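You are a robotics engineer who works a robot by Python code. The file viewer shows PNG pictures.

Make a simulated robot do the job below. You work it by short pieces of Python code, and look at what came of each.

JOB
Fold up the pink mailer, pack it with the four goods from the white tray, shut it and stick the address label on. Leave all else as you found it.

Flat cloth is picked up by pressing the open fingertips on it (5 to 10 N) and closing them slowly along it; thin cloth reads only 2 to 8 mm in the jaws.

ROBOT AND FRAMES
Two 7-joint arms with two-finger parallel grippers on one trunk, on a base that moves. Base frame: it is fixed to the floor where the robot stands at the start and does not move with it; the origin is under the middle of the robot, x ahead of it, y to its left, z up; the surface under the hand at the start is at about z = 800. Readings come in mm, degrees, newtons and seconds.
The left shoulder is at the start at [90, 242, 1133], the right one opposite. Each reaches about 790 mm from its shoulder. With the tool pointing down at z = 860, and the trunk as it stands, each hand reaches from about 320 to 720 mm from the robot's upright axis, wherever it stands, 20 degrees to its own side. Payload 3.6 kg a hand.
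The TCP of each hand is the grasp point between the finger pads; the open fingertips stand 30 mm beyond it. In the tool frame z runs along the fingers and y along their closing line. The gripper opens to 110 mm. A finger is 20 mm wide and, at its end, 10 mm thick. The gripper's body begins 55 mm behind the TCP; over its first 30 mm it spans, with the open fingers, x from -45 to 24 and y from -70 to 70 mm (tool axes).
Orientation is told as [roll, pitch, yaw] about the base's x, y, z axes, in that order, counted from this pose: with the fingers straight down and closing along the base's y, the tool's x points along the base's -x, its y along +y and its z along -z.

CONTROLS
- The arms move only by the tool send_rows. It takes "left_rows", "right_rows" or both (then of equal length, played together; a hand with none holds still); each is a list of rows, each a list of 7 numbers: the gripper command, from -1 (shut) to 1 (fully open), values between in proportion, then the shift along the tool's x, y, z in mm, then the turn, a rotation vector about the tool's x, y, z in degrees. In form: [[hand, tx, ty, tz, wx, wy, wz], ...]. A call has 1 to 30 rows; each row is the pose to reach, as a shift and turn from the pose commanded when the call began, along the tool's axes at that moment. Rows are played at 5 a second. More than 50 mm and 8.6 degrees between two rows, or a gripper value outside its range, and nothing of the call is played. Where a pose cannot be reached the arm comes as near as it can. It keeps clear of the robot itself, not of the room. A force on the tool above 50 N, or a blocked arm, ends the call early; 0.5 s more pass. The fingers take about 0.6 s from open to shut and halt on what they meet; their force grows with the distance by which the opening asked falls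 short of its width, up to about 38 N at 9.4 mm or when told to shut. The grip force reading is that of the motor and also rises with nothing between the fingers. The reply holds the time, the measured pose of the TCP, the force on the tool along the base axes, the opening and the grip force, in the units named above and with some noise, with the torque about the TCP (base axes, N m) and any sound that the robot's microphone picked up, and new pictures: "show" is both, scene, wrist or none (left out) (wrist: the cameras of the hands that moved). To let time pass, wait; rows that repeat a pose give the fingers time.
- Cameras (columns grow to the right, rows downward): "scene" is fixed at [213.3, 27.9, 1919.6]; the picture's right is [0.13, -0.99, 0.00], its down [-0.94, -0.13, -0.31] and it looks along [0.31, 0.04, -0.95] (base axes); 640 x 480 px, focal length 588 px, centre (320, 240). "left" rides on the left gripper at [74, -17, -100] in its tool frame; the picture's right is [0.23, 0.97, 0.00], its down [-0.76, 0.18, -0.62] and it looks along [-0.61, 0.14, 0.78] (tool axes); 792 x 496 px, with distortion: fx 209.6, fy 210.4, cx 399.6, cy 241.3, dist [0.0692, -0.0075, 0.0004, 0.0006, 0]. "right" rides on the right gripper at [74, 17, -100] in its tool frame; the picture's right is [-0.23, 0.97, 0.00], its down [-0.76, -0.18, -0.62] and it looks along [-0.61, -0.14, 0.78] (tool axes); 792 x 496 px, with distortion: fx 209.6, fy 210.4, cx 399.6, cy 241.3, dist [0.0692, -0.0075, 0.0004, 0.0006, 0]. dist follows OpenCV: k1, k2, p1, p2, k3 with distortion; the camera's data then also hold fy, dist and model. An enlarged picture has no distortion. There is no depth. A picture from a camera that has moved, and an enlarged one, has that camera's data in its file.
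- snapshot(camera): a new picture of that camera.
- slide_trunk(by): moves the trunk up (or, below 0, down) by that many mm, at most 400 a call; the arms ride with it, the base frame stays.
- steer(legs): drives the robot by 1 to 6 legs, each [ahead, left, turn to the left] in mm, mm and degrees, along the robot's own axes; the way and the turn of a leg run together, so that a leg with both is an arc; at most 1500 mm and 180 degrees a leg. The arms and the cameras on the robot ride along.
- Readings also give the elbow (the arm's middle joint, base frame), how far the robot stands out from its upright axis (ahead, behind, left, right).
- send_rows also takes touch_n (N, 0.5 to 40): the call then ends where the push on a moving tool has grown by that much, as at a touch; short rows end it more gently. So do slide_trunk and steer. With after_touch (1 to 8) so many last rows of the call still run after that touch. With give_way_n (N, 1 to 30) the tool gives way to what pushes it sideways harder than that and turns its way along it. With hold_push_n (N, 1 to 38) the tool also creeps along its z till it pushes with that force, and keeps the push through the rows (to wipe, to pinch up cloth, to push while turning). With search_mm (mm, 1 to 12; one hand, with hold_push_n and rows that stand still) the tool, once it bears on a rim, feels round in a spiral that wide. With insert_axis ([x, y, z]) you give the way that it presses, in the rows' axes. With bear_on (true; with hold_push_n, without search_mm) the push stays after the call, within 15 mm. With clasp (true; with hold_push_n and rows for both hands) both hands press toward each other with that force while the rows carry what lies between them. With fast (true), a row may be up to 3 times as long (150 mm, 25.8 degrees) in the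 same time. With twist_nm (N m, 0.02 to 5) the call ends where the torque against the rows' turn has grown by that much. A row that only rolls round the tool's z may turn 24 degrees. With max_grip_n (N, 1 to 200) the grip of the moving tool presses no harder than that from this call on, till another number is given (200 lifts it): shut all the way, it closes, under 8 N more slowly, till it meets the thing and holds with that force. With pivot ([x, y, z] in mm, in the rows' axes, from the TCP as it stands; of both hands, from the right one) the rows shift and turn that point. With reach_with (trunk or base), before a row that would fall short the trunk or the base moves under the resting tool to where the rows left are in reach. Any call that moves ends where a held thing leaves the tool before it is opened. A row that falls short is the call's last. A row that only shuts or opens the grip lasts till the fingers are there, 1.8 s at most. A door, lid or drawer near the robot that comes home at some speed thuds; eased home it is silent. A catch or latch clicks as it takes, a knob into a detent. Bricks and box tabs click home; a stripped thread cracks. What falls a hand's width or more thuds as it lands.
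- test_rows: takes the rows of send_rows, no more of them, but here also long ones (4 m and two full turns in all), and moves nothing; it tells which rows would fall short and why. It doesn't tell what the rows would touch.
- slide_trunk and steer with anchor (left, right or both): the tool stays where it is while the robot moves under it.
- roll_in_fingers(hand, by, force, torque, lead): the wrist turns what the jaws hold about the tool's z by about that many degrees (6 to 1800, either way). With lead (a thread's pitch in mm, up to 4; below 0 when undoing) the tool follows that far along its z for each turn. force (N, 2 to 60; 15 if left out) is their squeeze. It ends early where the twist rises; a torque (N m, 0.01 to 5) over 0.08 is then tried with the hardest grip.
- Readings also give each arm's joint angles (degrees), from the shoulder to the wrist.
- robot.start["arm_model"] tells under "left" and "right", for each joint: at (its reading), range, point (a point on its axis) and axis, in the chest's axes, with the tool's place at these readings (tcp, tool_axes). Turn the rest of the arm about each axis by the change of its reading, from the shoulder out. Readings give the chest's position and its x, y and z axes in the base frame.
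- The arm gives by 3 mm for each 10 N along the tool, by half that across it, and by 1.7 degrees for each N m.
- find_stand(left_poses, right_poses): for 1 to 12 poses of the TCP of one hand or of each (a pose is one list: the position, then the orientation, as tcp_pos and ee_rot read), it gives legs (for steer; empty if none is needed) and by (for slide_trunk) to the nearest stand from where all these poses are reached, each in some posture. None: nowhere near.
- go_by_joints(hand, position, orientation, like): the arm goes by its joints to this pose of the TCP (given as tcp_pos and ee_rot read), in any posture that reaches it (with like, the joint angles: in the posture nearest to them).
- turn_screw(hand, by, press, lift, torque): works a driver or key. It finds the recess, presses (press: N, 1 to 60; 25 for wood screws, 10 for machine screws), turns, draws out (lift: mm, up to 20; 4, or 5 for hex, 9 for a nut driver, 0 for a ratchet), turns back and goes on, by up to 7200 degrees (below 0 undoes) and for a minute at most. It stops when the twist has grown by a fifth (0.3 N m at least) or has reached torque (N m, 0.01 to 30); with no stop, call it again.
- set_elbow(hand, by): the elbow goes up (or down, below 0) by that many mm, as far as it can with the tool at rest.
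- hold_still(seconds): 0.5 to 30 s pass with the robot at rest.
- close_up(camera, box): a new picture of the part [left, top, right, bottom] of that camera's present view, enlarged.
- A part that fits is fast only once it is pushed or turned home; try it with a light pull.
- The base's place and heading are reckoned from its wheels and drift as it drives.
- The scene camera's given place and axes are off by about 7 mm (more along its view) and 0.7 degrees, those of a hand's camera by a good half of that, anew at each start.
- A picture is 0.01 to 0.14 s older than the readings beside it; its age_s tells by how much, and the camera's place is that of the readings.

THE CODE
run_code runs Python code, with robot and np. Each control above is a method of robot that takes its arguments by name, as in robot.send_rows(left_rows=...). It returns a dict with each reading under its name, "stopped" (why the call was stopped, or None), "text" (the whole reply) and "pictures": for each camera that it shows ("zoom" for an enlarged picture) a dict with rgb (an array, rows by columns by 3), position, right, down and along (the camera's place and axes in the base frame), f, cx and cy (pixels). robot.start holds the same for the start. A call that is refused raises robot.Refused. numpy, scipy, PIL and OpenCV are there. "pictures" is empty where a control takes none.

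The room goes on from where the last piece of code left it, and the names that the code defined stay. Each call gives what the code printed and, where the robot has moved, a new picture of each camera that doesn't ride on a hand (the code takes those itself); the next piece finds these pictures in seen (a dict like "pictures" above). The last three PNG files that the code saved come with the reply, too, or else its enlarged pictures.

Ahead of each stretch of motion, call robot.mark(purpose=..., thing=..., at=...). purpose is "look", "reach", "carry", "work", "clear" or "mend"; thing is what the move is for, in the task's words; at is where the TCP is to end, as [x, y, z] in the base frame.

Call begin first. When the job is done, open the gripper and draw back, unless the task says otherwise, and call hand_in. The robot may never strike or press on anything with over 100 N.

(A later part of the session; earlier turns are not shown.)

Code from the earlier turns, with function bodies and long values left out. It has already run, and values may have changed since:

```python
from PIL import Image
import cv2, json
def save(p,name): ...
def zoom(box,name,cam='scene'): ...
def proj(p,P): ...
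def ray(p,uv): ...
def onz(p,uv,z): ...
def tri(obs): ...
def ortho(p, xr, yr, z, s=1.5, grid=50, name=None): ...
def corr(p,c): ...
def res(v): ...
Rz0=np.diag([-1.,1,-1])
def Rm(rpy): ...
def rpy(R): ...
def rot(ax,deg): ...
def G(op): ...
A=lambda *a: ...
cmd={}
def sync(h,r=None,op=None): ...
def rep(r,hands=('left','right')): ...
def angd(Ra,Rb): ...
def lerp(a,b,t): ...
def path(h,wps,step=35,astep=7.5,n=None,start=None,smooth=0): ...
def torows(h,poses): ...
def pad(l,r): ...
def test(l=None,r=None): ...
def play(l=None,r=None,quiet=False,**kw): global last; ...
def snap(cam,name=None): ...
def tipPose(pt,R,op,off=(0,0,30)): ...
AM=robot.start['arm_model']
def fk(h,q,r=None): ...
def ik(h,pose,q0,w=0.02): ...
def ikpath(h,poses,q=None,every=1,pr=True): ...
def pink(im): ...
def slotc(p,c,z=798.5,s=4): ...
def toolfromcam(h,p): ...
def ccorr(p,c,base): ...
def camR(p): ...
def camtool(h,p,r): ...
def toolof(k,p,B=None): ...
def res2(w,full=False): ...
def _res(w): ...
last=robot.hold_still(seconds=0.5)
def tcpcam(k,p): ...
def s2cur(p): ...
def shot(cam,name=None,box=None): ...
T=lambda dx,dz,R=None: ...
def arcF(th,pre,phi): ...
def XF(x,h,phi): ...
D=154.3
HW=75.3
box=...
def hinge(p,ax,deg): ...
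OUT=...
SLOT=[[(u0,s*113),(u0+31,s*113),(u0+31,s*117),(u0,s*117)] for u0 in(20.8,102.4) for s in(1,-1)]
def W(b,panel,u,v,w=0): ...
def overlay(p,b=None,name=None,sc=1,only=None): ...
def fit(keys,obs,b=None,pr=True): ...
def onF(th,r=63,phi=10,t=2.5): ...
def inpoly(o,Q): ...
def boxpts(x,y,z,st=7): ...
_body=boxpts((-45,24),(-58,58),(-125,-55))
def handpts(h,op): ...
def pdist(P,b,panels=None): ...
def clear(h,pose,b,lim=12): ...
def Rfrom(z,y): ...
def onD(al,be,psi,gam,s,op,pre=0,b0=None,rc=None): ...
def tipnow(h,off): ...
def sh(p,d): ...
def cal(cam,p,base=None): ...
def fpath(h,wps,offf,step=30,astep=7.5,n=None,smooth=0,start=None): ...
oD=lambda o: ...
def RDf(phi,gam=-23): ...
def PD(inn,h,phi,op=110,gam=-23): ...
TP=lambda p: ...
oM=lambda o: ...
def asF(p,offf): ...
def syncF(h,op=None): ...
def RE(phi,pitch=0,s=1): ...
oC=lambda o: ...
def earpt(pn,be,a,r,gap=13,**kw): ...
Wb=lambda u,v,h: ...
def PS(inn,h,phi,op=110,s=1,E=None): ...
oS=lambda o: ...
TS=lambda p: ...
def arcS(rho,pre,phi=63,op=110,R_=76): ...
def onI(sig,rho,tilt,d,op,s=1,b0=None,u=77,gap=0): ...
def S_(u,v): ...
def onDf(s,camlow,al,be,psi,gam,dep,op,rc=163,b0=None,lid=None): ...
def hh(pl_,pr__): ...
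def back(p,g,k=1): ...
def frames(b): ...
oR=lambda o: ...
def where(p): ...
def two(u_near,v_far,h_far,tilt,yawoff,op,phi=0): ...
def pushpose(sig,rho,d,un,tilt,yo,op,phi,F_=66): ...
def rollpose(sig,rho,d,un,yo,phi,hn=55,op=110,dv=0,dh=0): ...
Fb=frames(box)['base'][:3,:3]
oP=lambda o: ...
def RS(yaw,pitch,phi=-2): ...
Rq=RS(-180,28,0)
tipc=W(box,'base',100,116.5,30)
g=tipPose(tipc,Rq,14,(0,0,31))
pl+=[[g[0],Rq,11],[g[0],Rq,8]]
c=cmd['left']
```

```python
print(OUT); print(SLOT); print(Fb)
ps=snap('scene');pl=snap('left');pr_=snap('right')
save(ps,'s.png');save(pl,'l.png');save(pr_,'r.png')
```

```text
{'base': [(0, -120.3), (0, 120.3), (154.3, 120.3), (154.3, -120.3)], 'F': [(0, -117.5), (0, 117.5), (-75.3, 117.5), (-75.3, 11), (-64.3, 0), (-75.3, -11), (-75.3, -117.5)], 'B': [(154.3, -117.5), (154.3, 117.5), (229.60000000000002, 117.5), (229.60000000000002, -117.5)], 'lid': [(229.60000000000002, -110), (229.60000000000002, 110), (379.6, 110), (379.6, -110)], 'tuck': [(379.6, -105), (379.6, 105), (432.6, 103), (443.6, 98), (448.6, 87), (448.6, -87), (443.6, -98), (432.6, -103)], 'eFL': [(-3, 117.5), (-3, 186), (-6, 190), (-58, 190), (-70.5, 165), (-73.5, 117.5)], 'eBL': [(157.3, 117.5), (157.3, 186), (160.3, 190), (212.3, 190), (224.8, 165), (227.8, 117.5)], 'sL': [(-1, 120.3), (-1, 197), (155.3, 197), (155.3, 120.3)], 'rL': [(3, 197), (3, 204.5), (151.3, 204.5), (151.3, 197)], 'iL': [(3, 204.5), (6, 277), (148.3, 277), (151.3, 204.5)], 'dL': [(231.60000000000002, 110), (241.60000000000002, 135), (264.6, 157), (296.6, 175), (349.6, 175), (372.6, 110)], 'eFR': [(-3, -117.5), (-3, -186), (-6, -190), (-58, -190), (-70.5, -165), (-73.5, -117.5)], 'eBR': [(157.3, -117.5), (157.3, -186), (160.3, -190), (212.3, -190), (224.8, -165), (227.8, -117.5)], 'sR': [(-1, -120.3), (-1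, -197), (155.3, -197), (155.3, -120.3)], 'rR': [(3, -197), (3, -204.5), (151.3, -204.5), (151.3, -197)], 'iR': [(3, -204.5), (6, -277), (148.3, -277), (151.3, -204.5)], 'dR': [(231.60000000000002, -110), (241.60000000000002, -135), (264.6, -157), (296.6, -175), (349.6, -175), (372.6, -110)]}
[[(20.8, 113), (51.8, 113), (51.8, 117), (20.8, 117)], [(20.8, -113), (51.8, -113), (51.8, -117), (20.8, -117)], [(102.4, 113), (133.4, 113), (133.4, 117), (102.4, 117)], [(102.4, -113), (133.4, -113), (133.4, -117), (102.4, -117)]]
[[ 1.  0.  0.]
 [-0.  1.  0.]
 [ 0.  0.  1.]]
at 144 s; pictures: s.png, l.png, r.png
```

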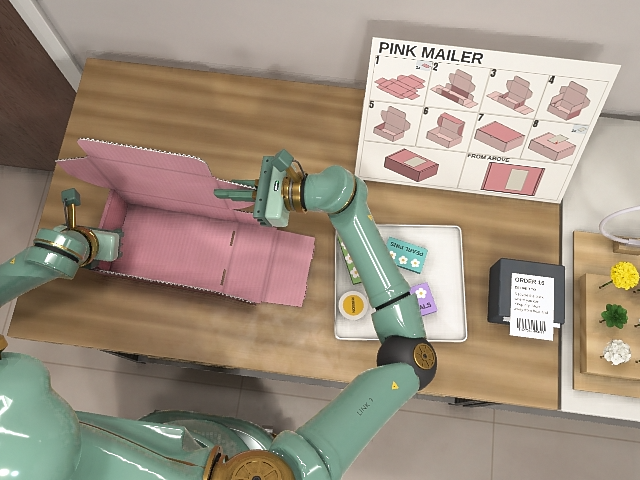

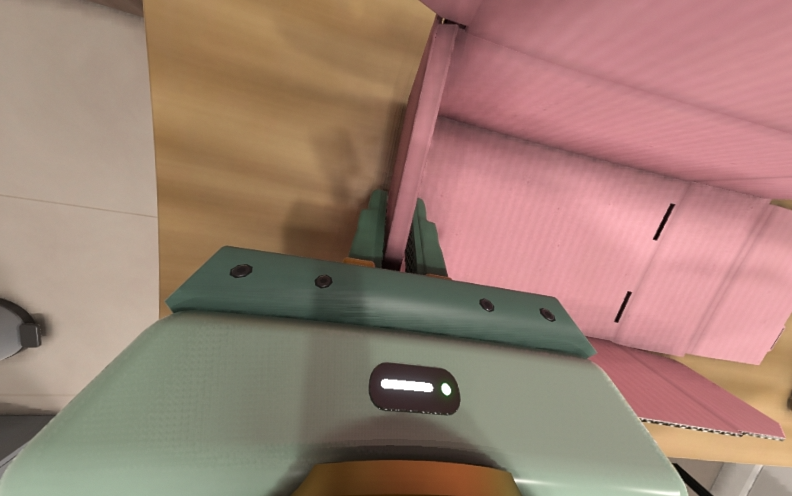

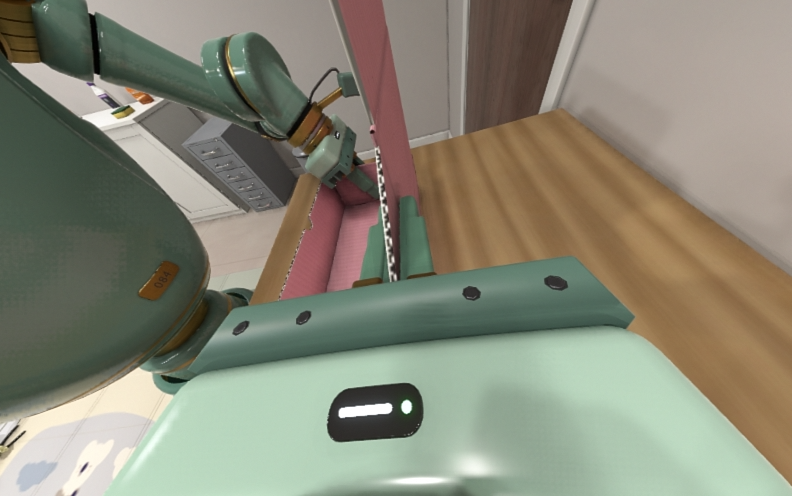

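```python
z1=shot('right','z1.png',[320,150,400,215])
z2=shot('left','z2.png',[370,0,520,200])
z3=shot('scene','z3.png',[70,170,190,290])
rep(last)
```

```text
t 143.5 stopped: None
  left [507.  475.3 845. ] [  0.1  27.5 178.9] F [-1.5  6.3 12.4] T [-0.22, 0.74, -0.41] op 14.2 gf 3.3 J [  45   29  -48  122   69 -126  -80] el [266 708 909]
  right [580.7 226.  975.8] [ -0.4  76.  -90.3] F [ 1.5 -2.  -0.9] T [0.05, -0.22, -0.26] op 2.8 gf 34.0 J [ 66  41 -53  85 -68  71 -92] el [ 303  -96 1004]
   left_mean force [-1.42, 6.32, 12.78]
   right_mean force [2.47, -1.97, -1.49]
at 144 s; pictures: z1.png, z2.png, z3.png
```

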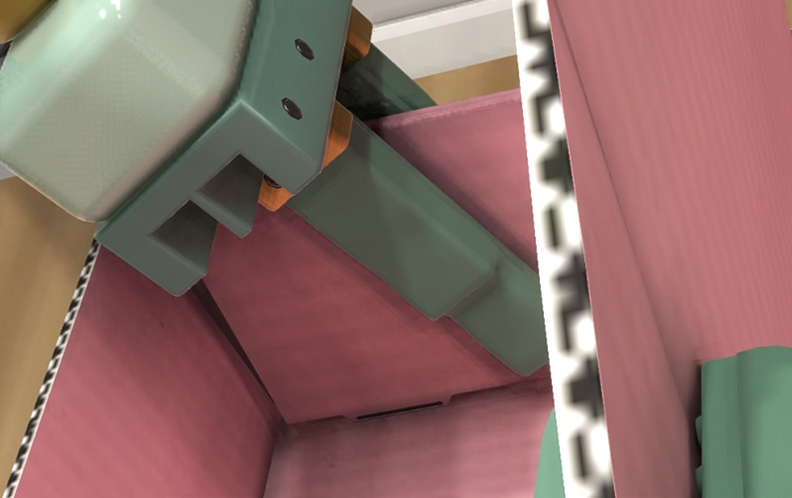

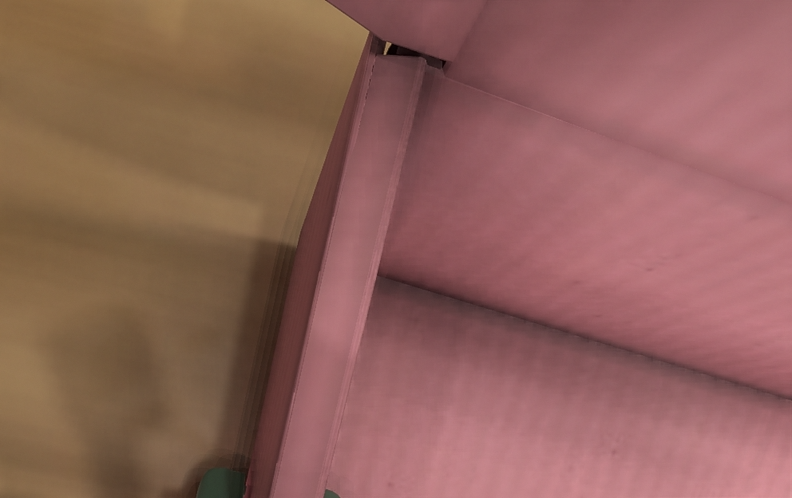

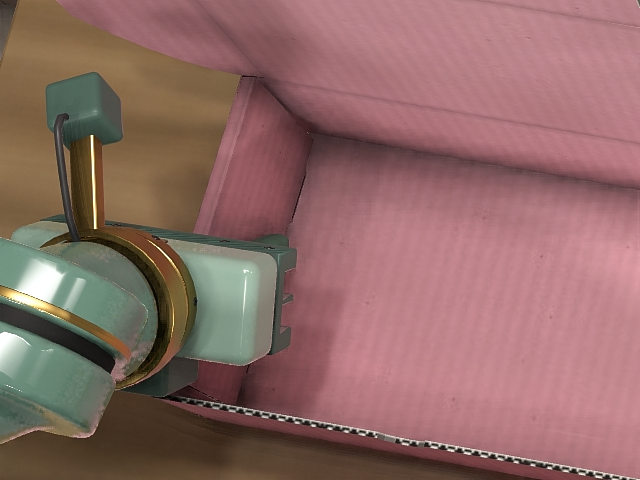

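```python
z1=shot('right','z1.png',[345,198,372,216])
z3=shot('scene','z3.png',[112,195,142,225])
z2=shot('scene','z2.png',[100,245,136,280])
print(last['text'])
```

```text
clock: 143.5
left_tcp_pos: [507.0, 475.3, 845.0]
left_ee_rot: [0.1, 27.5, 178.9]
left_ft_force: [-1.5, 6.3, 12.4]
left_mean force: [-1.42, 6.32, 12.78]
left_ft_torque: [-0.22, 0.74, -0.41]
left_opening: 14.2
left_grasp_force: 3.3
left_joint angles: [44.9, 29.1, -48.0, 122.0, 68.6, -126.5, -80.5]
left_elbow: [266.0, 707.5, 908.6]
right_tcp_pos: [580.7, 226.0, 975.8]
right_ee_rot: [-0.4, 76.0, -90.3]
right_ft_force: [1.5, -2.0, -0.9]
right_mean force: [2.47, -1.97, -1.49]
right_ft_torque: [0.05, -0.22, -0.26]
right_opening: 2.8
right_grasp_force: 34.0
right_joint angles: [65.7, 40.9, -53.1, 85.0, -68.3, 70.9, -92.4]
right_elbow: [302.9, -95.9, 1004.5]
left joints allow a turn about the tool's z of: [100.0, -150.0]
trunk travel left (down, up): [-251.0, 512.0]
robot x, y, heading: [2.2, 332.6, 0.4]
stands out: [635.0, 270.0, 448.0, 506.0]
chest position: [95.3, 333.9, 1139.3]
chest axes: [[0.9766, 0.0008, -0.215], [-0.0009, 1.0, -0.0002], [0.215, 0.0003, 0.9766]]
stops so far: 1, the hardest at 65 N
at 144 s; pictures: z1.png, z3.png, z2.png
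```

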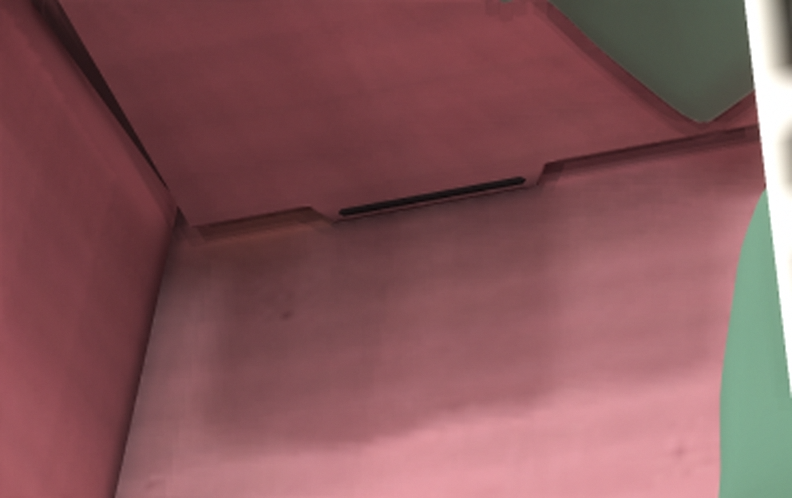

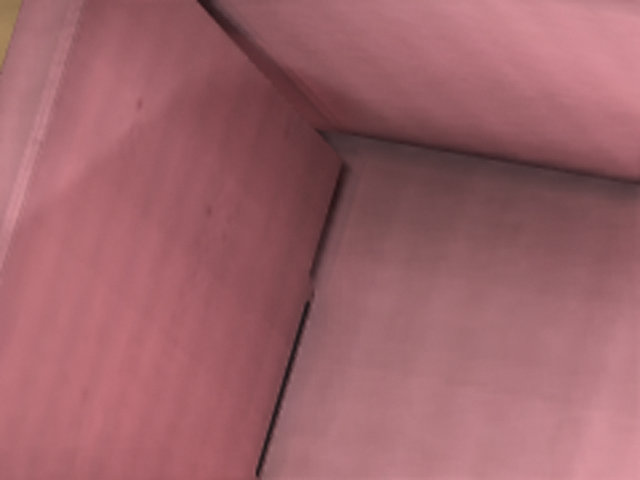

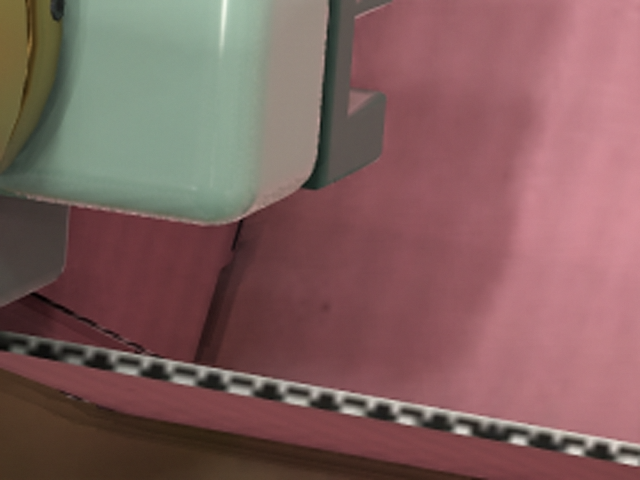

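```python
f_=np.linalg.inv(frames(box)['base'])
for uv in[(191,227),(312,207),(333,222),(535,184),(547,162),(338,213),(526,180),(176,210),(117,495)]:
    print(uv,np.round((f_@np.r_[onz(z1,uv,800.7),1])[:3],1))
print(z1['f'],z1['position'])
z2=shot('left','z2.png',[635,190,700,250])
z3=shot('scene','z3.png',[285,228,335,312])
z4=shot('scene','z4.png',[210,222,250,292])
```

```text
(191, 227) [ 17.  113.2   0. ]
(312, 207) [ 32.9 112.4   0. ]
(333, 222) [ 36.  108.9   0. ]
(535, 184) [ 62.  108.4   0. ]
(547, 162) [ 63.3 111.9   0. ]
(338, 213) [ 36.5 110.3   0. ]
(526, 180) [ 60.8 109.4   0. ]
(176, 210) [ 14.5 117.    0. ]
(117, 495) [13.3 69.   0. ]
3519.5 [ 595.9  143.9 1071.3]
at 144 s; pictures: z2.png, z3.png, z4.png
```

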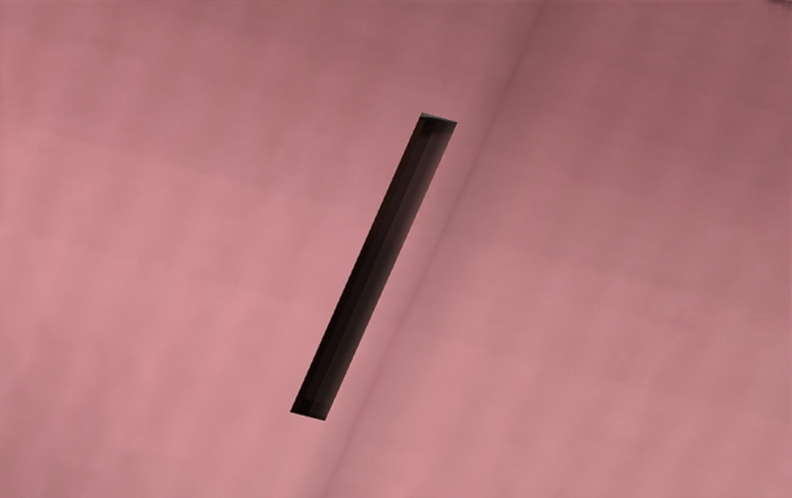

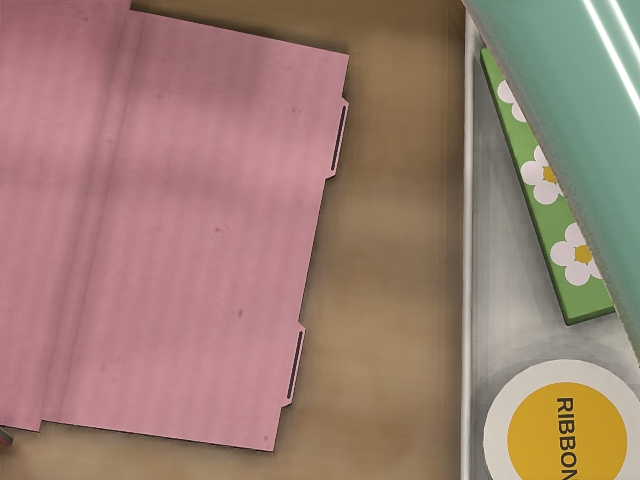

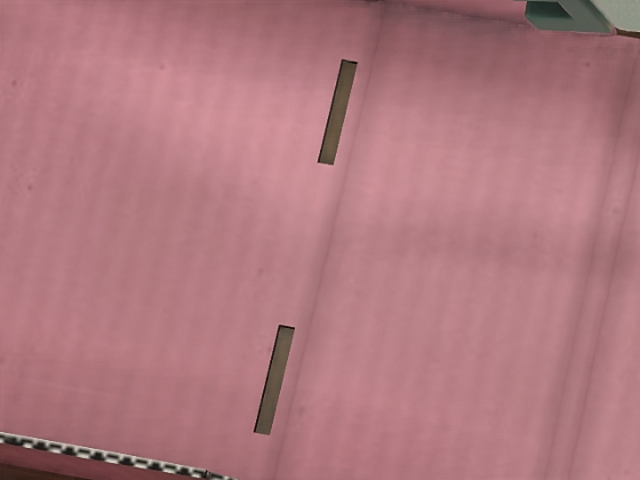

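```python
robot.mark(purpose='work',thing='left side wall of the mailer (tabs into slots)',at=[507,477,842])
c=cmd['left']
rows=[[c[0]+A(0,0,-1.7),c[1],14],[c[0]+A(0,0,-3.4),c[1],14],[c[0]+A(0,.7,-3.4),c[1],11],[c[0]+A(0,.7,-3.4),c[1],11],[c[0]+A(0,1.5,-3.4),c[1],7.8],[c[0]+A(0,1.5,-3.4),c[1],7.8],[c[0]+A(0,1.5,-3.4),c[1],7.8]]
play(l=rows)
z1=shot('right','z1.png',[345,198,372,216])
z3=shot('scene','z3.png',[112,195,142,225])
```

```text
left joints allow a turn about the tool's z of: [100.0, -150.0] | stops so far: 1, the hardest at 65 N
t 145.2 stopped: None
  left [507.2 476.1 845.9] [  0.2  27.2 179.3] F [ 0.5  6.3 19.6] T [-0.29, 0.85, -0.18] op 10.6 gf 11.9 J [  45   29  -48  122   69 -126  -80] el [261 710 913]
  right [580.3 225.6 975.9] [ -0.8  75.8 -90.7] F [ 1.7 -1.6 -1.6] T [-0.02, -0.2, -0.22] op 2.8 gf 34.5 J [ 66  41 -53  85 -68  71 -92] el [ 303  -96 1004]
   left_mean force [-0.77, 6.22, 19.98]
   right_mean force [1.92, -2.29, -1.46]
at 145 s; pictures: scene, z1.png, z3.png
```

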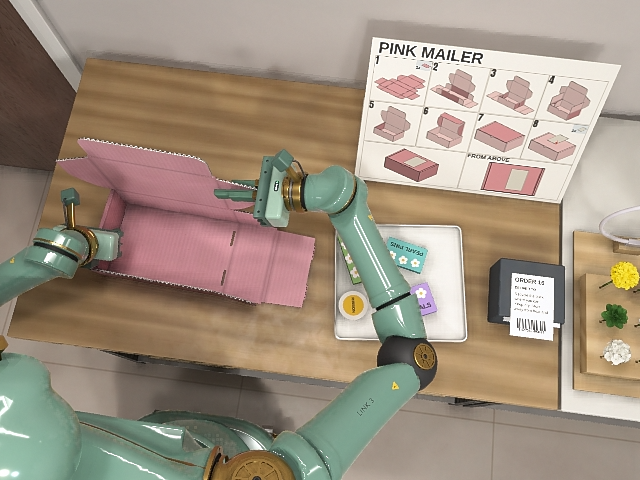

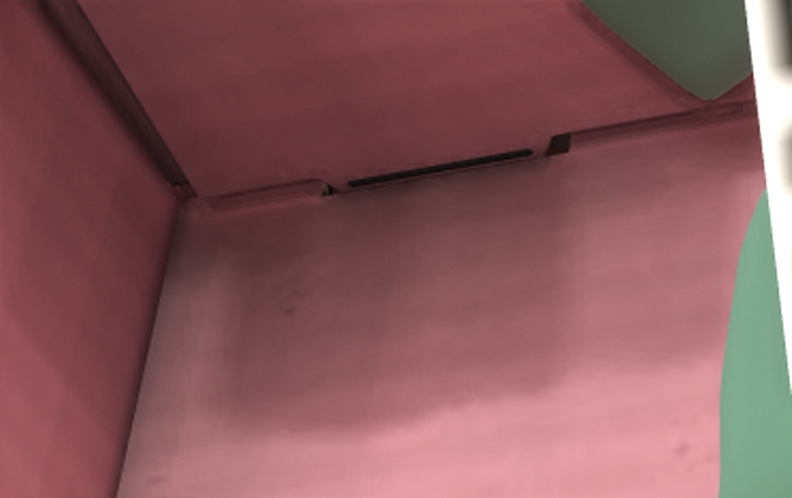

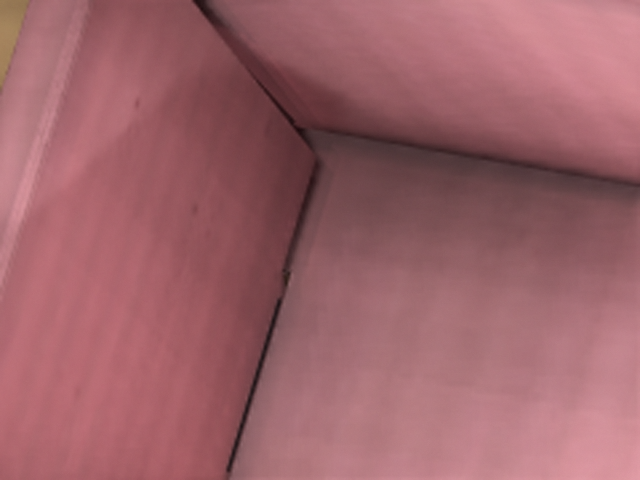

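```python
c=cmd['left']
rows=[[c[0]+A(0,0,-d),c[1],c[2]] for d in(2,4,6,6,6)]
play(l=rows)
z1=shot('right','z1.png',[345,198,372,216])
z3=shot('scene','z3.png',[112,195,142,225])
z2=shot('left','z2.png',[415,5,485,60])
```

```text
left joints allow a turn about the tool's z of: [100.0, -150.0] | stops so far: 1, the hardest at 65 N
t 146.3 stopped: None
  left [508.7 477.3 844.4] [  0.1  26.7 179.1] F [-1.3  6.1 33.4] T [-0.22, 1.39, -0.22] op 10.2 gf 10.5 J [  45   29  -48  121   69 -126  -81] el [265 706 910]
  right [579.5 225.3 976.1] [ -0.3  75.8 -90.4] F [ 1.5 -1.5 -2.4] T [-0.08, -0.2, -0.32] op 2.6 gf 34.7 J [ 66  41 -53  85 -68  71 -92] el [ 303  -96 1004]
   left_mean force [-1.17, 6.92, 34.15]
   right_mean force [2.07, -2.23, -1.56]
at 146 s; pictures: scene, z1.png, z3.png, z2.png
```

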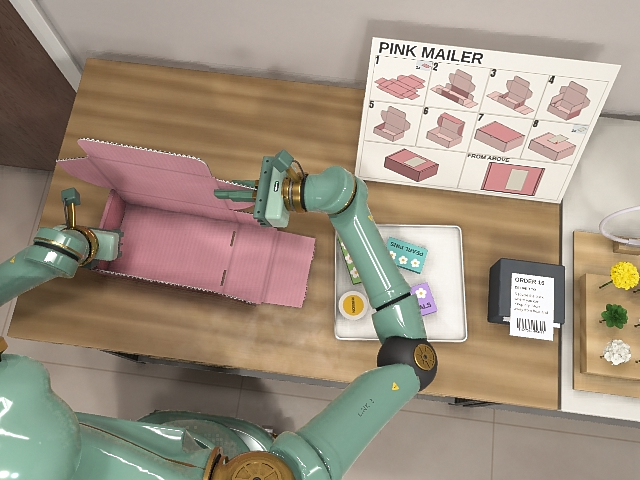

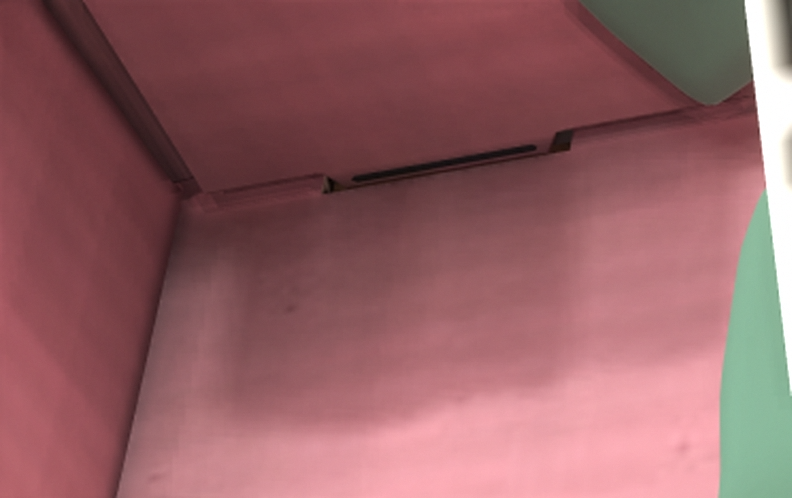

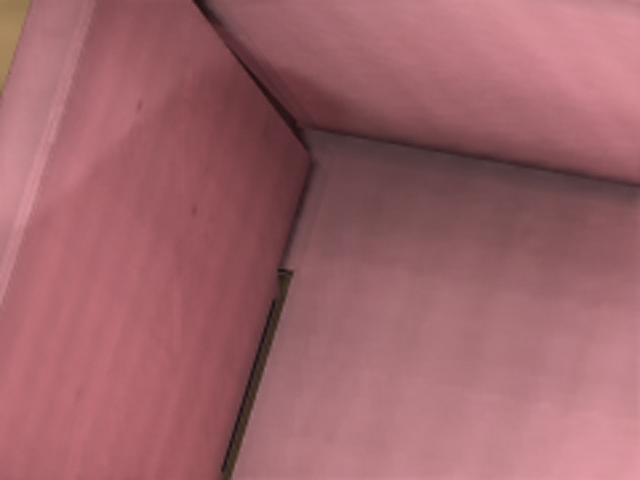

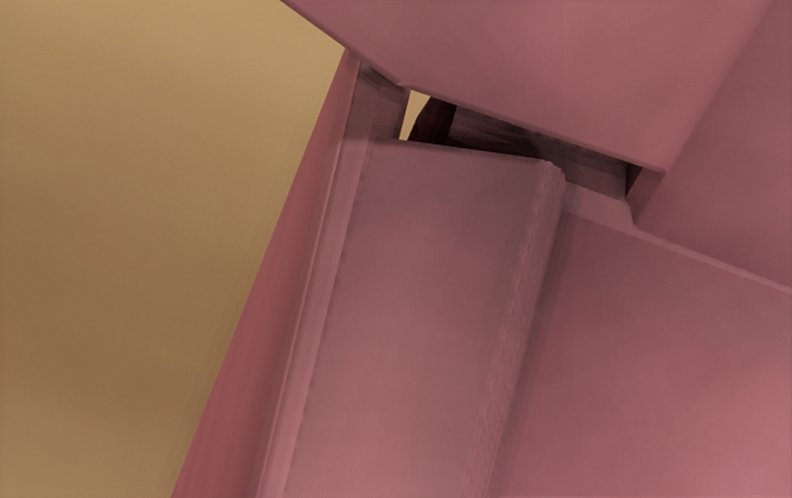

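```python
a1=shot('scene','a1.png',[90,180,330,330])
a2=shot('right','a2.png',[270,160,430,300])
a3=shot('left','a3.png',[400,60,792,460])
overlay(a1,name='a1.png');overlay(a2,name='a2.png');overlay(a3,name='a3.png');
```

```text
at 146 s; pictures: a1.png, a2.png, a3.png
```

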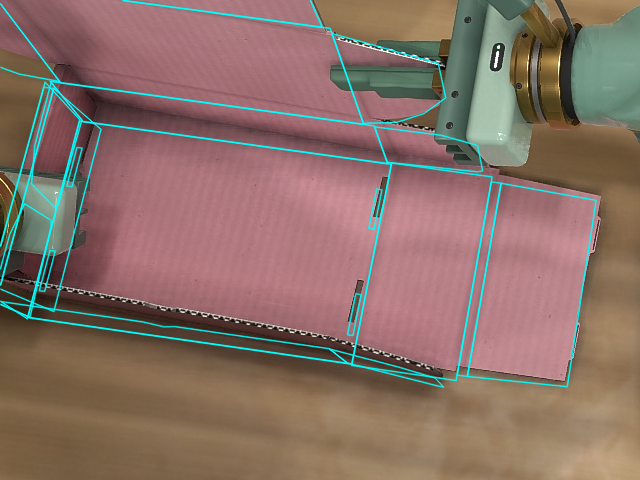

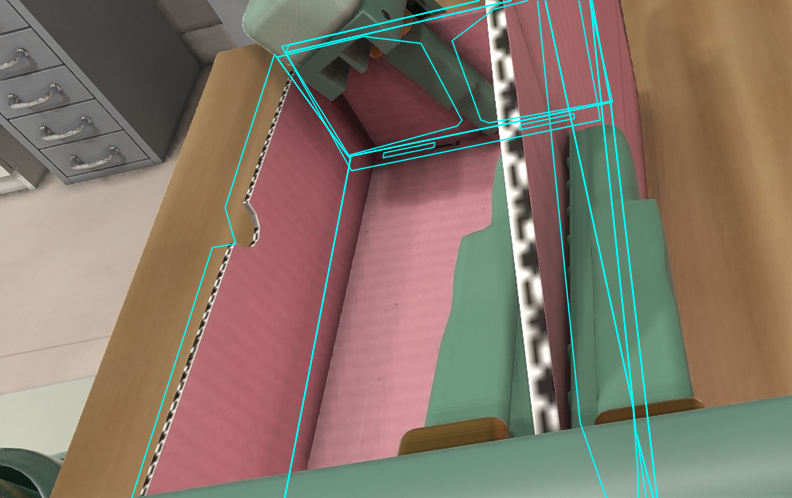

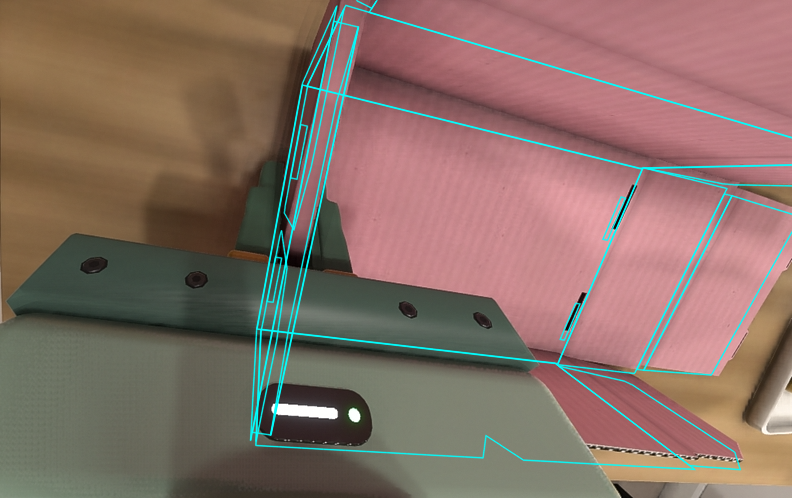

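```python
obs=[(a2,(371,172),'base',(0,0),(0,100)),(a2,(308,468),'base',(0,0),(0,100)),
(a3,(355,67),'base',(D,0),(D,100)),(a3,(645,158),'base',(D,0),(D,100)),
(a3,(633,185),'base',133.4,-115),(a3,(613,230),'base',102.4,-115),(a3,(584,293),'base',51.8,-115),(a3,(566,333),'base',20.8,-115),
(a1,(385,177),'base',133.4,-115),(a1,(376,217),'base',102.4,-115),(a1,(360,281),'base',51.8,-115),(a1,(352,321),'base',20.8,-115),
(z1,(572,151),'base',51.8,113),(z1,(324,194),'base',20.8,113),(z3,(294,271),'base',133.4,113),
(a2,(293,80),'F',(-HW,0),(-HW,100)),(a2,(250,200),'F',(-HW,0),(-HW,100)),(a2,(234,247),'F',(-HW,0),(-HW,100)),(a2,(147,490),'F',(-HW,0),(-HW,100)),
(a3,(590,445),'F',(-HW,0),(-HW,100))]
fit(['x','y','yaw','F'],obs)
b1=shot('scene','a1.png',[90,180,330,330]);b2=shot('right','a2.png',[270,160,430,300]);b3=shot('left','a3.png',[400,0,792,300])
for p,n in((b1,'a1.png'),(b2,'a2.png'),(b3,'a3.png')): overlay(p,name=n)
```

```text
{'x': 432.0, 'y': 361.4, 'yaw': -2.4, 'F': 84.6} max res 2.9
at 146 s; pictures: a1.png, a2.png, a3.png
```

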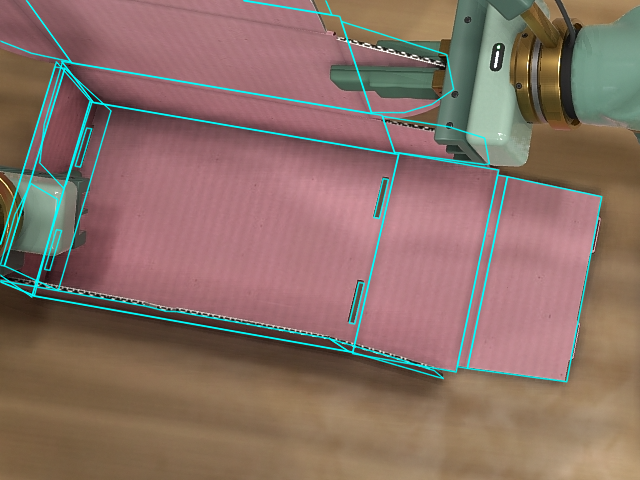

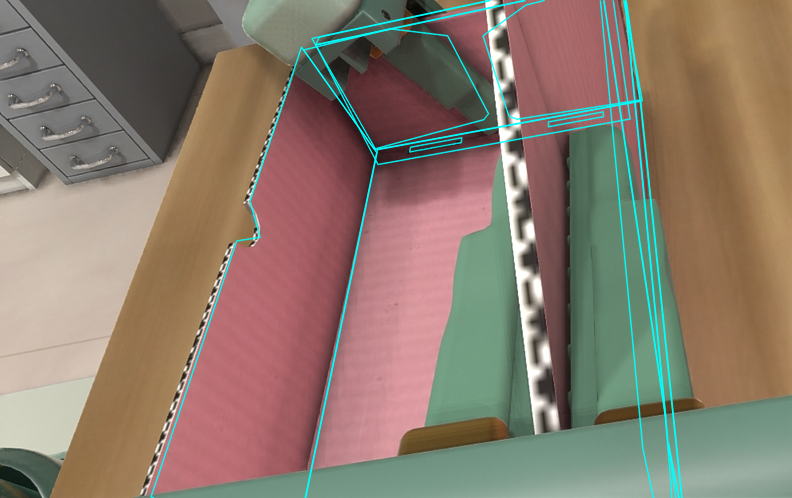

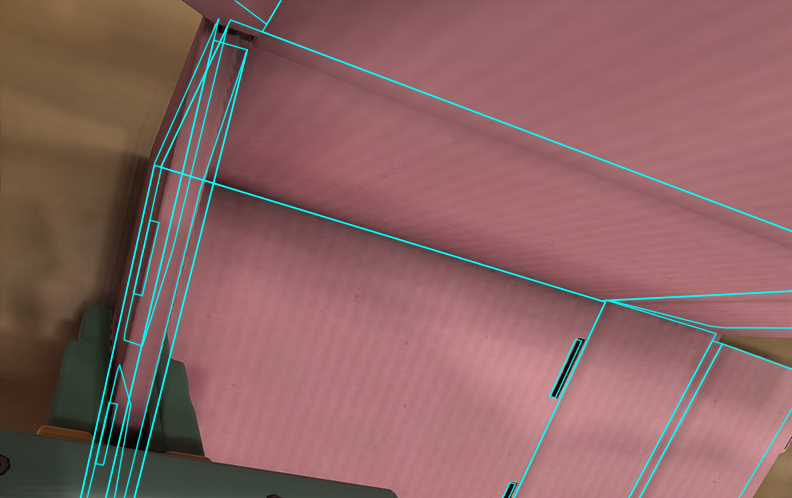

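```python
def inbox(p,uv,ax,val):
    f_=np.linalg.inv(frames(box)['base']);o=(f_@np.r_[p['position'],1])[:3];d=f_[:3,:3]@ray(p,uv)
    return np.round(o+d*(val-o[ax])/d[ax],1)
for uv in[(378,140),(550,160),(565,178)]: print('u=151.3',uv,inbox(z2,uv,0,151.3))
for uv in[(346,48),(362,60),(410,92),(432,98),(456,105),(565,210),(790,290),(625,198),(665,173)]: print('u=155',uv,inbox(z2,uv,0,155.3), inbox(z2,uv,2,76))
print(z2['position'])
f_=np.linalg.inv(frames(box)['base']);print(f_@np.r_[z2['position'],1],f_@np.r_[last['left_tcp_pos'],1])
c1=shot('scene','a1.png',[88,255,124,282])
c2=shot('scene','a2.png',[100,180,136,207])
c3=shot('right','a3.png',[322,168,362,200])
```

```text
u=151.3 (378, 140) [151.3 122.   78.4]
u=151.3 (550, 160) [151.3 116.1  80.2]
u=151.3 (565, 178) [151.3 115.3  79.7]
u=155 (346, 48) [155.3 123.6  76.1] [155.3 123.6  76. ]
u=155 (362, 60) [155.3 122.9  75.8] [155.2 122.9  76. ]
u=155 (410, 92) [155.3 120.8  75.2] [154.8 120.9  76. ]
u=155 (432, 98) [155.3 120.   75.3] [154.8 120.1  76. ]
u=155 (456, 105) [155.3 119.   75.4] [154.9 119.1  76. ]
u=155 (565, 210) [155.3 113.4  72.6] [152.9 114.2  76. ]
u=155 (790, 290) [155.3 103.8  72.7] [153.  104.9  76. ]
u=155 (625, 198) [155.3 111.6  74.1] [154. 112.  76.]
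u=155 (665, 173) [155.3 110.7  75.8] [155.2 110.8  76. ]
[526.8 492.4 968.5]
[ 89.3 134.8 167.8   1. ] [ 71.9 119.   43.7   1. ]
at 146 s; pictures: a1.png, a2.png, a3.png
```

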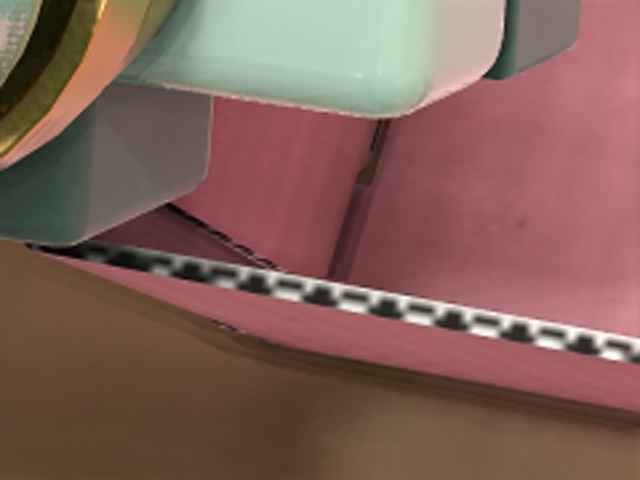

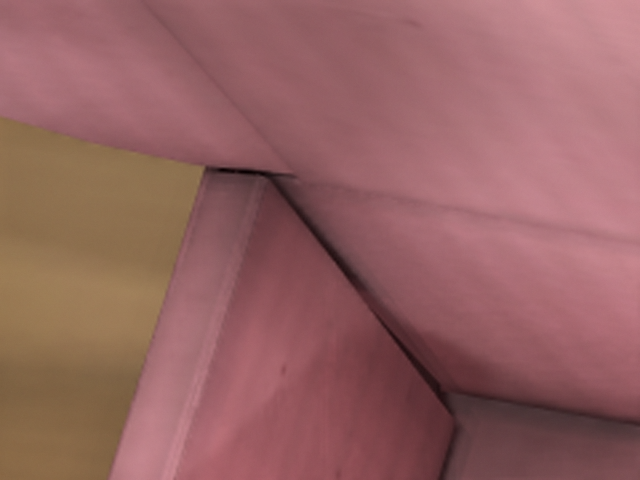

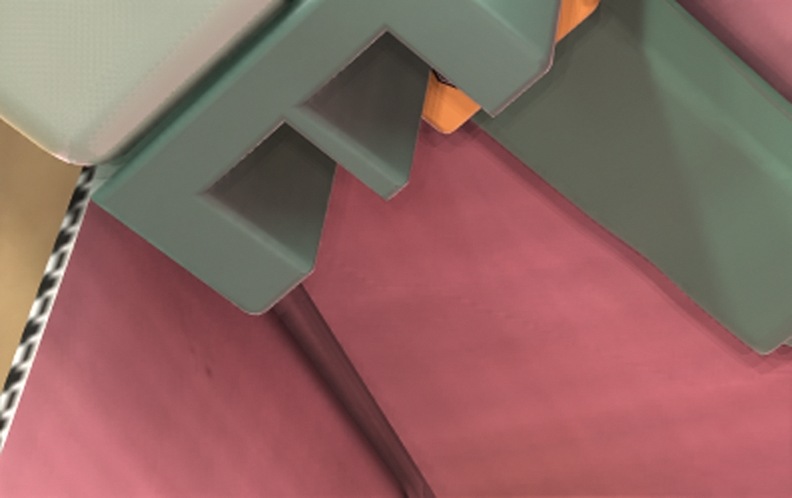

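```python
for h in(76,80,84): print(h,inbox(c1,(205,175),2,h),inbox(c1,(70,245),2,h),inbox(c1,(25,245),2,h),inbox(c1,(168,203),2,h))
R=Rm(last['left_ee_rot']);p=np.array(last['left_tcp_pos'])
for o in[(-45,0,-55),(-45,0,-60),(-45,0,-65),(-24,0,-55),(-15,0,-55),(-10,0,31)]:
    print(o,np.round((f_@np.r_[p+R@A(*o),1])[:3],1))
print(_body.min(0),_body.max(0))
c1=shot('scene','a1.png',[70,230,130,280])
c3=shot('right','a3.png',[295,135,385,205])
```

```text
76 [  6.1 100.8  76. ] [ -4.6 113.6  76. ] [ -5.5 118.7  76. ] [  2.2 104.   76. ]
80 [ 5.3 99.1 80. ] [ -5.3 111.8  80. ] [ -6.2 116.9  80. ] [  1.4 102.3  80. ]
84 [ 4.5 97.4 84. ] [ -6.1 110.1  84. ] [ -7.  115.1  84. ] [  0.6 100.6  84. ]
(-45, 0, -55) [  7.  117.4  72.6]
(-45, 0, -60) [  4.7 117.4  77.1]
(-45, 0, -65) [  2.5 117.3  81.5]
(-24, 0, -55) [ 25.7 117.9  82.1]
(-15, 0, -55) [ 33.8 118.1  86.1]
(-10, 0, 31) [ 76.9 119.1  11.5]
[ -45.  -58. -125.] [ 24.  58. -55.]
at 146 s; pictures: a1.png, a3.png
```

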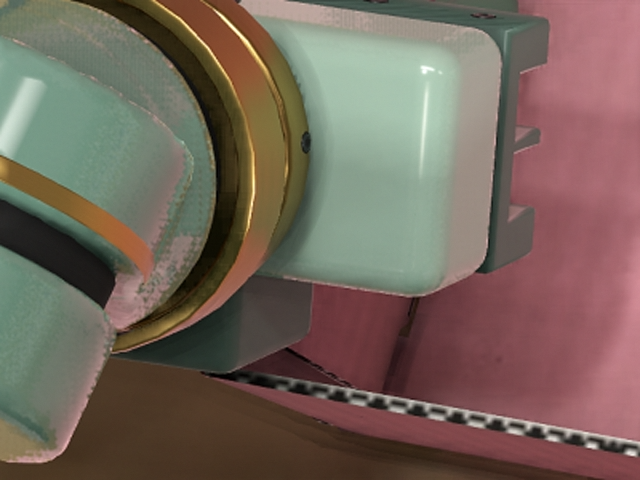

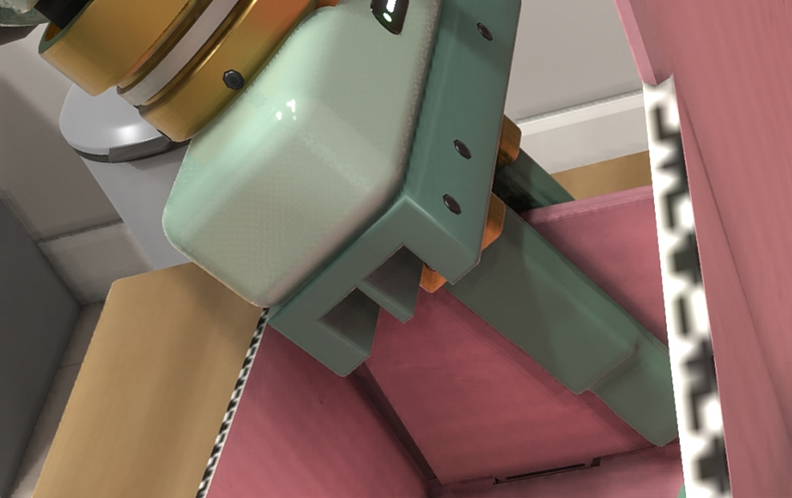

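```python
def boxortho(p,ur,vr,h=0,s=8,name=None):
    U=ur[1]-(np.arange(int((ur[1]-ur[0])*s))+.5)/s;V=vr[1]-(np.arange(int((vr[1]-vr[0])*s))+.5)/s
    P=np.stack(np.broadcast_arrays(U[:,None],V[None,:],h),-1);T=frames(box)['base'];Pw=P@T[:3,:3].T+T[:3,3]
    uv=np.nan_to_num(proj(p,Pw),nan=-10).astype(np.float32)-.5
    return cv2.remap(np.asarray(p['rgb']).astype(np.uint8),uv[...,0],uv[...,1],cv2.INTER_CUBIC),V
d1=shot('scene',None,[212,228,322,310])
ims=[]
for vr in((-130,-105),(-212,-187),(-288,-263)):
    im,V=boxortho(d1,(95,160),vr,s=10);g=im.astype(float)
    prof=g[int((160-128)*10):int((160-108)*10)].mean((0,2))
    print(vr,[(round(v,1),int(x)) for v,x in zip(V[::5],prof[::5])])
    im=np.clip((g-g.mean())*2.5+128,0,255).astype(np.uint8)
    for v in range(vr[0],vr[1]):
        x=int((vr[1]-v)*10);cv2.line(im,(x,0),(x,20 if v%5==0 else 8),(0,255,255),1)
        if v%5==0: cv2.putText(im,str(-v),(x-14,34),0,.4,(0,255,255),1)
    ims.append(im)
Image.fromarray(np.hstack(ims)).save('a1.png')
```

```text
(-130, -105) [(np.float64(-105.0), 159), (np.float64(-105.6), 160), (np.float64(-106.0), 161), (np.float64(-106.6), 161), (np.float64(-107.0), 162), (np.float64(-107.6), 163), (np.float64(-108.0), 163), (np.float64(-108.6), 163), (np.float64(-109.0), 163), (np.float64(-109.6), 162), (np.float64(-110.0), 161), (np.float64(-110.6), 161), (np.float64(-111.0), 159), (np.float64(-111.6), 164), (np.float64(-112.0), 132), (np.float64(-112.6), 34), (np.float64(-113.0), 82), (np.float64(-113.6), 78), (np.float64(-114.0), 79), (np.float64(-114.6), 81), (np.float64(-115.0), 82), (np.float64(-115.6), 81), (np.float64(-116.0), 80), (np.float64(-116.6), 71), (np.float64(-117.0), 155), (np.float64(-117.6), 153), (np.float64(-118.0), 152), (np.float64(-118.6), 150), (np.float64(-119.0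), 148), (np.float64(-119.6), 146), (np.float64(-120.0), 144), (np.float64(-120.6), 141), (np.float64(-121.0), 136), (np.float64(-121.6), 139), (np.float64(-122.0), 142), (np.float64(-122.6), 143), (np.float64(-123.0), 144), (np.float64(-123.6), 145), (np.float64(-124.0), 145), (np.float64(-124.6), 147), (np.float64(-125.0), 148), (np.float64(-125.6), 149), (np.float64(-126.0), 150), (np.float64(-126.6), 152), (np.float64(-127.0), 154), (np.float64(-127.6), 155), (np.float64(-128.0), 156), (np.float64(-128.6), 157), (np.float64(-129.0), 157), (np.float64(-129.6), 157)]
(-212, -187) [(np.float64(-187.0), 150), (np.float64(-187.6), 150), (np.float64(-188.0), 150), (np.float64(-188.6), 151), (np.float64(-189.0), 152), (np.float64(-189.6), 153), (np.float64(-190.0), 152), (np.float64(-190.6), 152), (np.float64(-191.0), 151), (np.float64(-191.6), 149), (np.float64(-192.0), 148), (np.float64(-192.6), 145), (np.float64(-193.0), 142), (np.float64(-193.6), 139), (np.float64(-194.0), 137), (np.float64(-194.6), 136), (np.float64(-195.0), 135), (np.float64(-195.6), 134), (np.float64(-196.0), 129), (np.float64(-196.6), 133), (np.float64(-197.0), 136), (np.float64(-197.6), 138), (np.float64(-198.0), 140), (np.float64(-198.6), 142), (np.float64(-199.0), 142), (np.float64(-199.6), 143), (np.float64(-200.0), 143), (np.float64(-200.6), 141), (np.float64(-201.0), 139), (np.float64(-201.6), 137), (np.float64(-202.0), 135), (np.float64(-202.6), 132), (np.float64(-203.0), 126), (np.float64(-203.6), 130), (np.float64(-204.0), 133), (np.float64(-204.6), 134), (np.float64(-205.0), 134), (np.float64(-205.6), 135), (np.float64(-206.0), 136), (np.float64(-206.6), 137), (np.float64(-207.0), 139), (np.float64(-207.6), 141), (np.float64(-208.0), 143), (np.float64(-208.6), 145), (np.float64(-209.0), 146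), (np.float64(-209.6), 147), (np.float64(-210.0), 147), (np.float64(-210.6), 147), (np.float64(-211.0), 147), (np.float64(-211.6), 146)]
(-288, -263) [(np.float64(-263.0), 154), (np.float64(-263.6), 155), (np.float64(-264.0), 156), (np.float64(-264.6), 157), (np.float64(-265.0), 156), (np.float64(-265.6), 156), (np.float64(-266.0), 155), (np.float64(-266.6), 155), (np.float64(-267.0), 154), (np.float64(-267.6), 153), (np.float64(-268.0), 153), (np.float64(-268.6), 153), (np.float64(-269.0), 154), (np.float64(-269.6), 155), (np.float64(-270.0), 156), (np.float64(-270.6), 157), (np.float64(-271.0), 157), (np.float64(-271.6), 158), (np.float64(-272.0), 159), (np.float64(-272.6), 159), (np.float64(-273.0), 159), (np.float64(-273.6), 158), (np.float64(-274.0), 157), (np.float64(-274.6), 157), (np.float64(-275.0), 156), (np.float64(-275.6), 156), (np.float64(-276.0), 156), (np.float64(-276.6), 156), (np.float64(-277.0), 170), (np.float64(-277.6), 88), (np.float64(-278.0), 42), (np.float64(-278.6), 104), (np.float64(-279.0), 180), (np.float64(-279.6), 62), (np.float64(-280.0), 70), (np.float64(-280.6), 73), (np.float64(-281.0), 76), (np.float64(-281.6), 80), (np.float64(-282.0), 83), (np.float64(-282.6), 85), (np.float64(-283.0), 87), (np.float64(-283.6), 88), (np.float64(-284.0), 90), (np.float64(-284.6), 92), (np.float64(-285.0), 92), (np.float64(-285.6), 93), (np.float64(-286.0), 93), (np.float64(-286.6), 96), (np.float64(-287.0), 96), (np.float64(-287.6), 99)]
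at 146 s; pictures: a1.png
```

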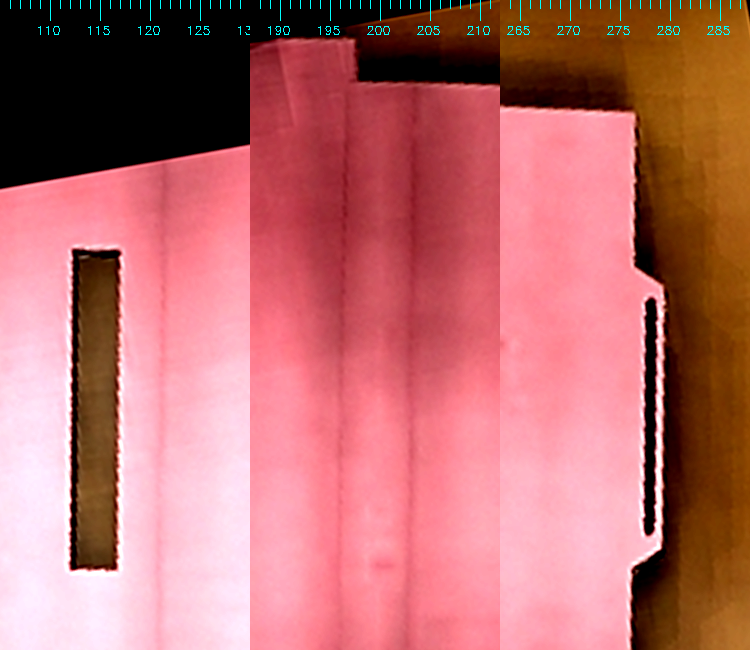

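```python
Fb=rot('z',box['yaw']); box.update(B=91,sL=89,rL=70,iL=110)
def Rb(yaw,pitch=0,lean=0): return rot('x',lean+1e-9)@rot('y',pitch+1e-9)@rot('z',yaw+1e-9)@Rz0
def Pb(q,R,op): return [Wb(*q),Fb@R,op]
def toB(P): return np.round(Fb.T@(np.array(P)-Wb(0,0,0)),1)
def onflap(yaw,pitch,lean,op,u,h,vf=113.6,s=1,k=1):
    "finger k's tip centre at (u,h), its outermost point below the ridge on the flap's face"
    R=Rb(yaw,pitch,lean);tip=R@A(0,k*(op/2+5),31);q=A(u,0,h)-tip
    P=np.array([(x,k*(op/2+y),z) for x in(-10,10) for y in(0,10) for z in np.arange(-45,32,2)])@R.T+q
    q[1]=s*(vf-(s*P[P[:,2]<77,1]).max());return Pb(q,R,op)
keys=[(-178.5,-27,0,16,86,18),(-178,-24,3,40,84,30),(-165,-15,4,75,72,32),(-145,-3,4,95,55,32),(-125,8,4,95,42,31),(-105,18,4,85,33,29),(-92,25,3,68,29,25),(-90,26,3,58,27,18),(-90,26,3,54,25.7,11.6)]
from scipy.interpolate import PchipInterpolator as PI
K=PI(np.arange(len(keys)),np.array(keys,float))
rowsT=[onflap(*K(t)) for t in np.linspace(0,len(keys)-1,21)]
for r in rowsT: print(toB(r[0]),round(r[2]),clear('left',r,box,9))
print(AM['left']['range']);ikpath('left',rowsT,every=3)
print(hh(rowsT[-1],cmd['right']))
```

```text
[ 71.6 108.3  45.5] 16 body/eFL 0, body/sL -0, body/rL -1, body/iL 1, f-/eFL -1, f-/eBL -1, f-/sL -1, f-/rL -1, f-/iL 1
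[ 71.4 108.4  52.3] 24 body/eFL 8, body/sL 5, body/rL -0, body/iL 3, f-/eFL -1, f-/eBL 0, f-/sL -1, f-/rL -1, f-/iL 5
[ 71.  108.5  57.7] 34 body/rL 7, f-/eFL 4, f-/eBL 6, f-/sL 0, f-/rL 2
[ 69.4 108.3  60.2] 46 f-/sL 6, f-/rL 7
[ 62.9 107.4  61.5] 62 
[ 53.4 106.4  61.9] 75 
[ 41.9 105.3  62.2] 86 
[ 28.8 104.2  63.4] 94 
[ 18.7 103.4  65.3] 95 
[ 10.4 102.9  67.4] 95 
[  3.7 102.6  69.7] 95 
[ -0.5 102.4  71.9] 93 
[ -1.5 102.6  73.2] 88 
[  0.  102.9  73.3] 82 f+/iL 4
[  3.7 103.3  72.1] 75 wrist/tuck 6, f+/eFL 5, f+/sL 9, f+/rL 5, f+/iL -1
[  6.8 103.5  69.6] 68 wrist/tuck -1, f+/eFL 3, f+/sL 6, f+/rL 3, f+/iL -1
[  8.5 103.6  66.2] 63 wrist/tuck -1, f+/eFL 2, f+/sL 5, f+/rL 2, f+/iL -1
[  9.7 103.5  62.4] 59 body/rL 6, body/iL 8, wrist/lid 7, wrist/tuck -1, f+/eFL 2, f+/sL 5, f+/rL 2, f+/iL -1, f-/F 6
[ 10.2 103.5  59.1] 57 body/sL 8, body/rL 3, body/iL 4, wrist/lid 4, wrist/tuck -1, f+/eFL 2, f+/sL 5, f+/rL 2, f+/iL -1, f-/F 3, f-/eFL 9
[ 10.5 103.5  56.1] 55 body/sL 5, body/rL 0, body/iL 1, wrist/lid 2, wrist/tuck -1, wrist/dL 9, f+/eFL 2, f+/sL 5, f+/rL 2, f+/iL -1, f-/F 1, f-/eFL 7
[ 10.5 103.5  53.4] 54 body/sL 3, body/rL -1, body/iL -1, wrist/lid 2, wrist/tuck -1, wrist/dL 9, f+/base 9, f+/eFL 2, f+/sL 5, f+/rL 2, f+/iL -1, f-/F -1, f-/eFL 6, f-/rL 9
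[[-66.0, 170.0], [-23.0, 147.0], [-147.0, 147.0], [2.0, 144.0], [-164.0, 164.0], [-164.0, 164.0], [-172.0, 172.0]]
0 [  47   27  -48  116   68 -123  -84] err 0.0 el [272 695 912] 
3 [  51   25  -49  114   79 -135  -75] err 0.0 el [290 686 923] 
6 [  60   27  -57  112  103 -143  -41] err 0.0 el [316 697 958] 
9 [  71   30  -68  109  122 -139  -11] err 0.0 el [ 339  708 1003] 
12 [  80   30  -77  101  135 -134   10] err 0.0 el [ 355  706 1037] 
15 [  83   28  -82   92  143 -132   20] err 0.0 el [ 365  695 1051] 
18 [  82   27  -82   89  143 -132   20] err 0.0 el [ 366  690 1045] 
20 [  82   27  -82   89  142 -131   19] err 0.0 el [ 365  689 1041] 
149
at 146 s; pictures: none, as the robot has not moved
```

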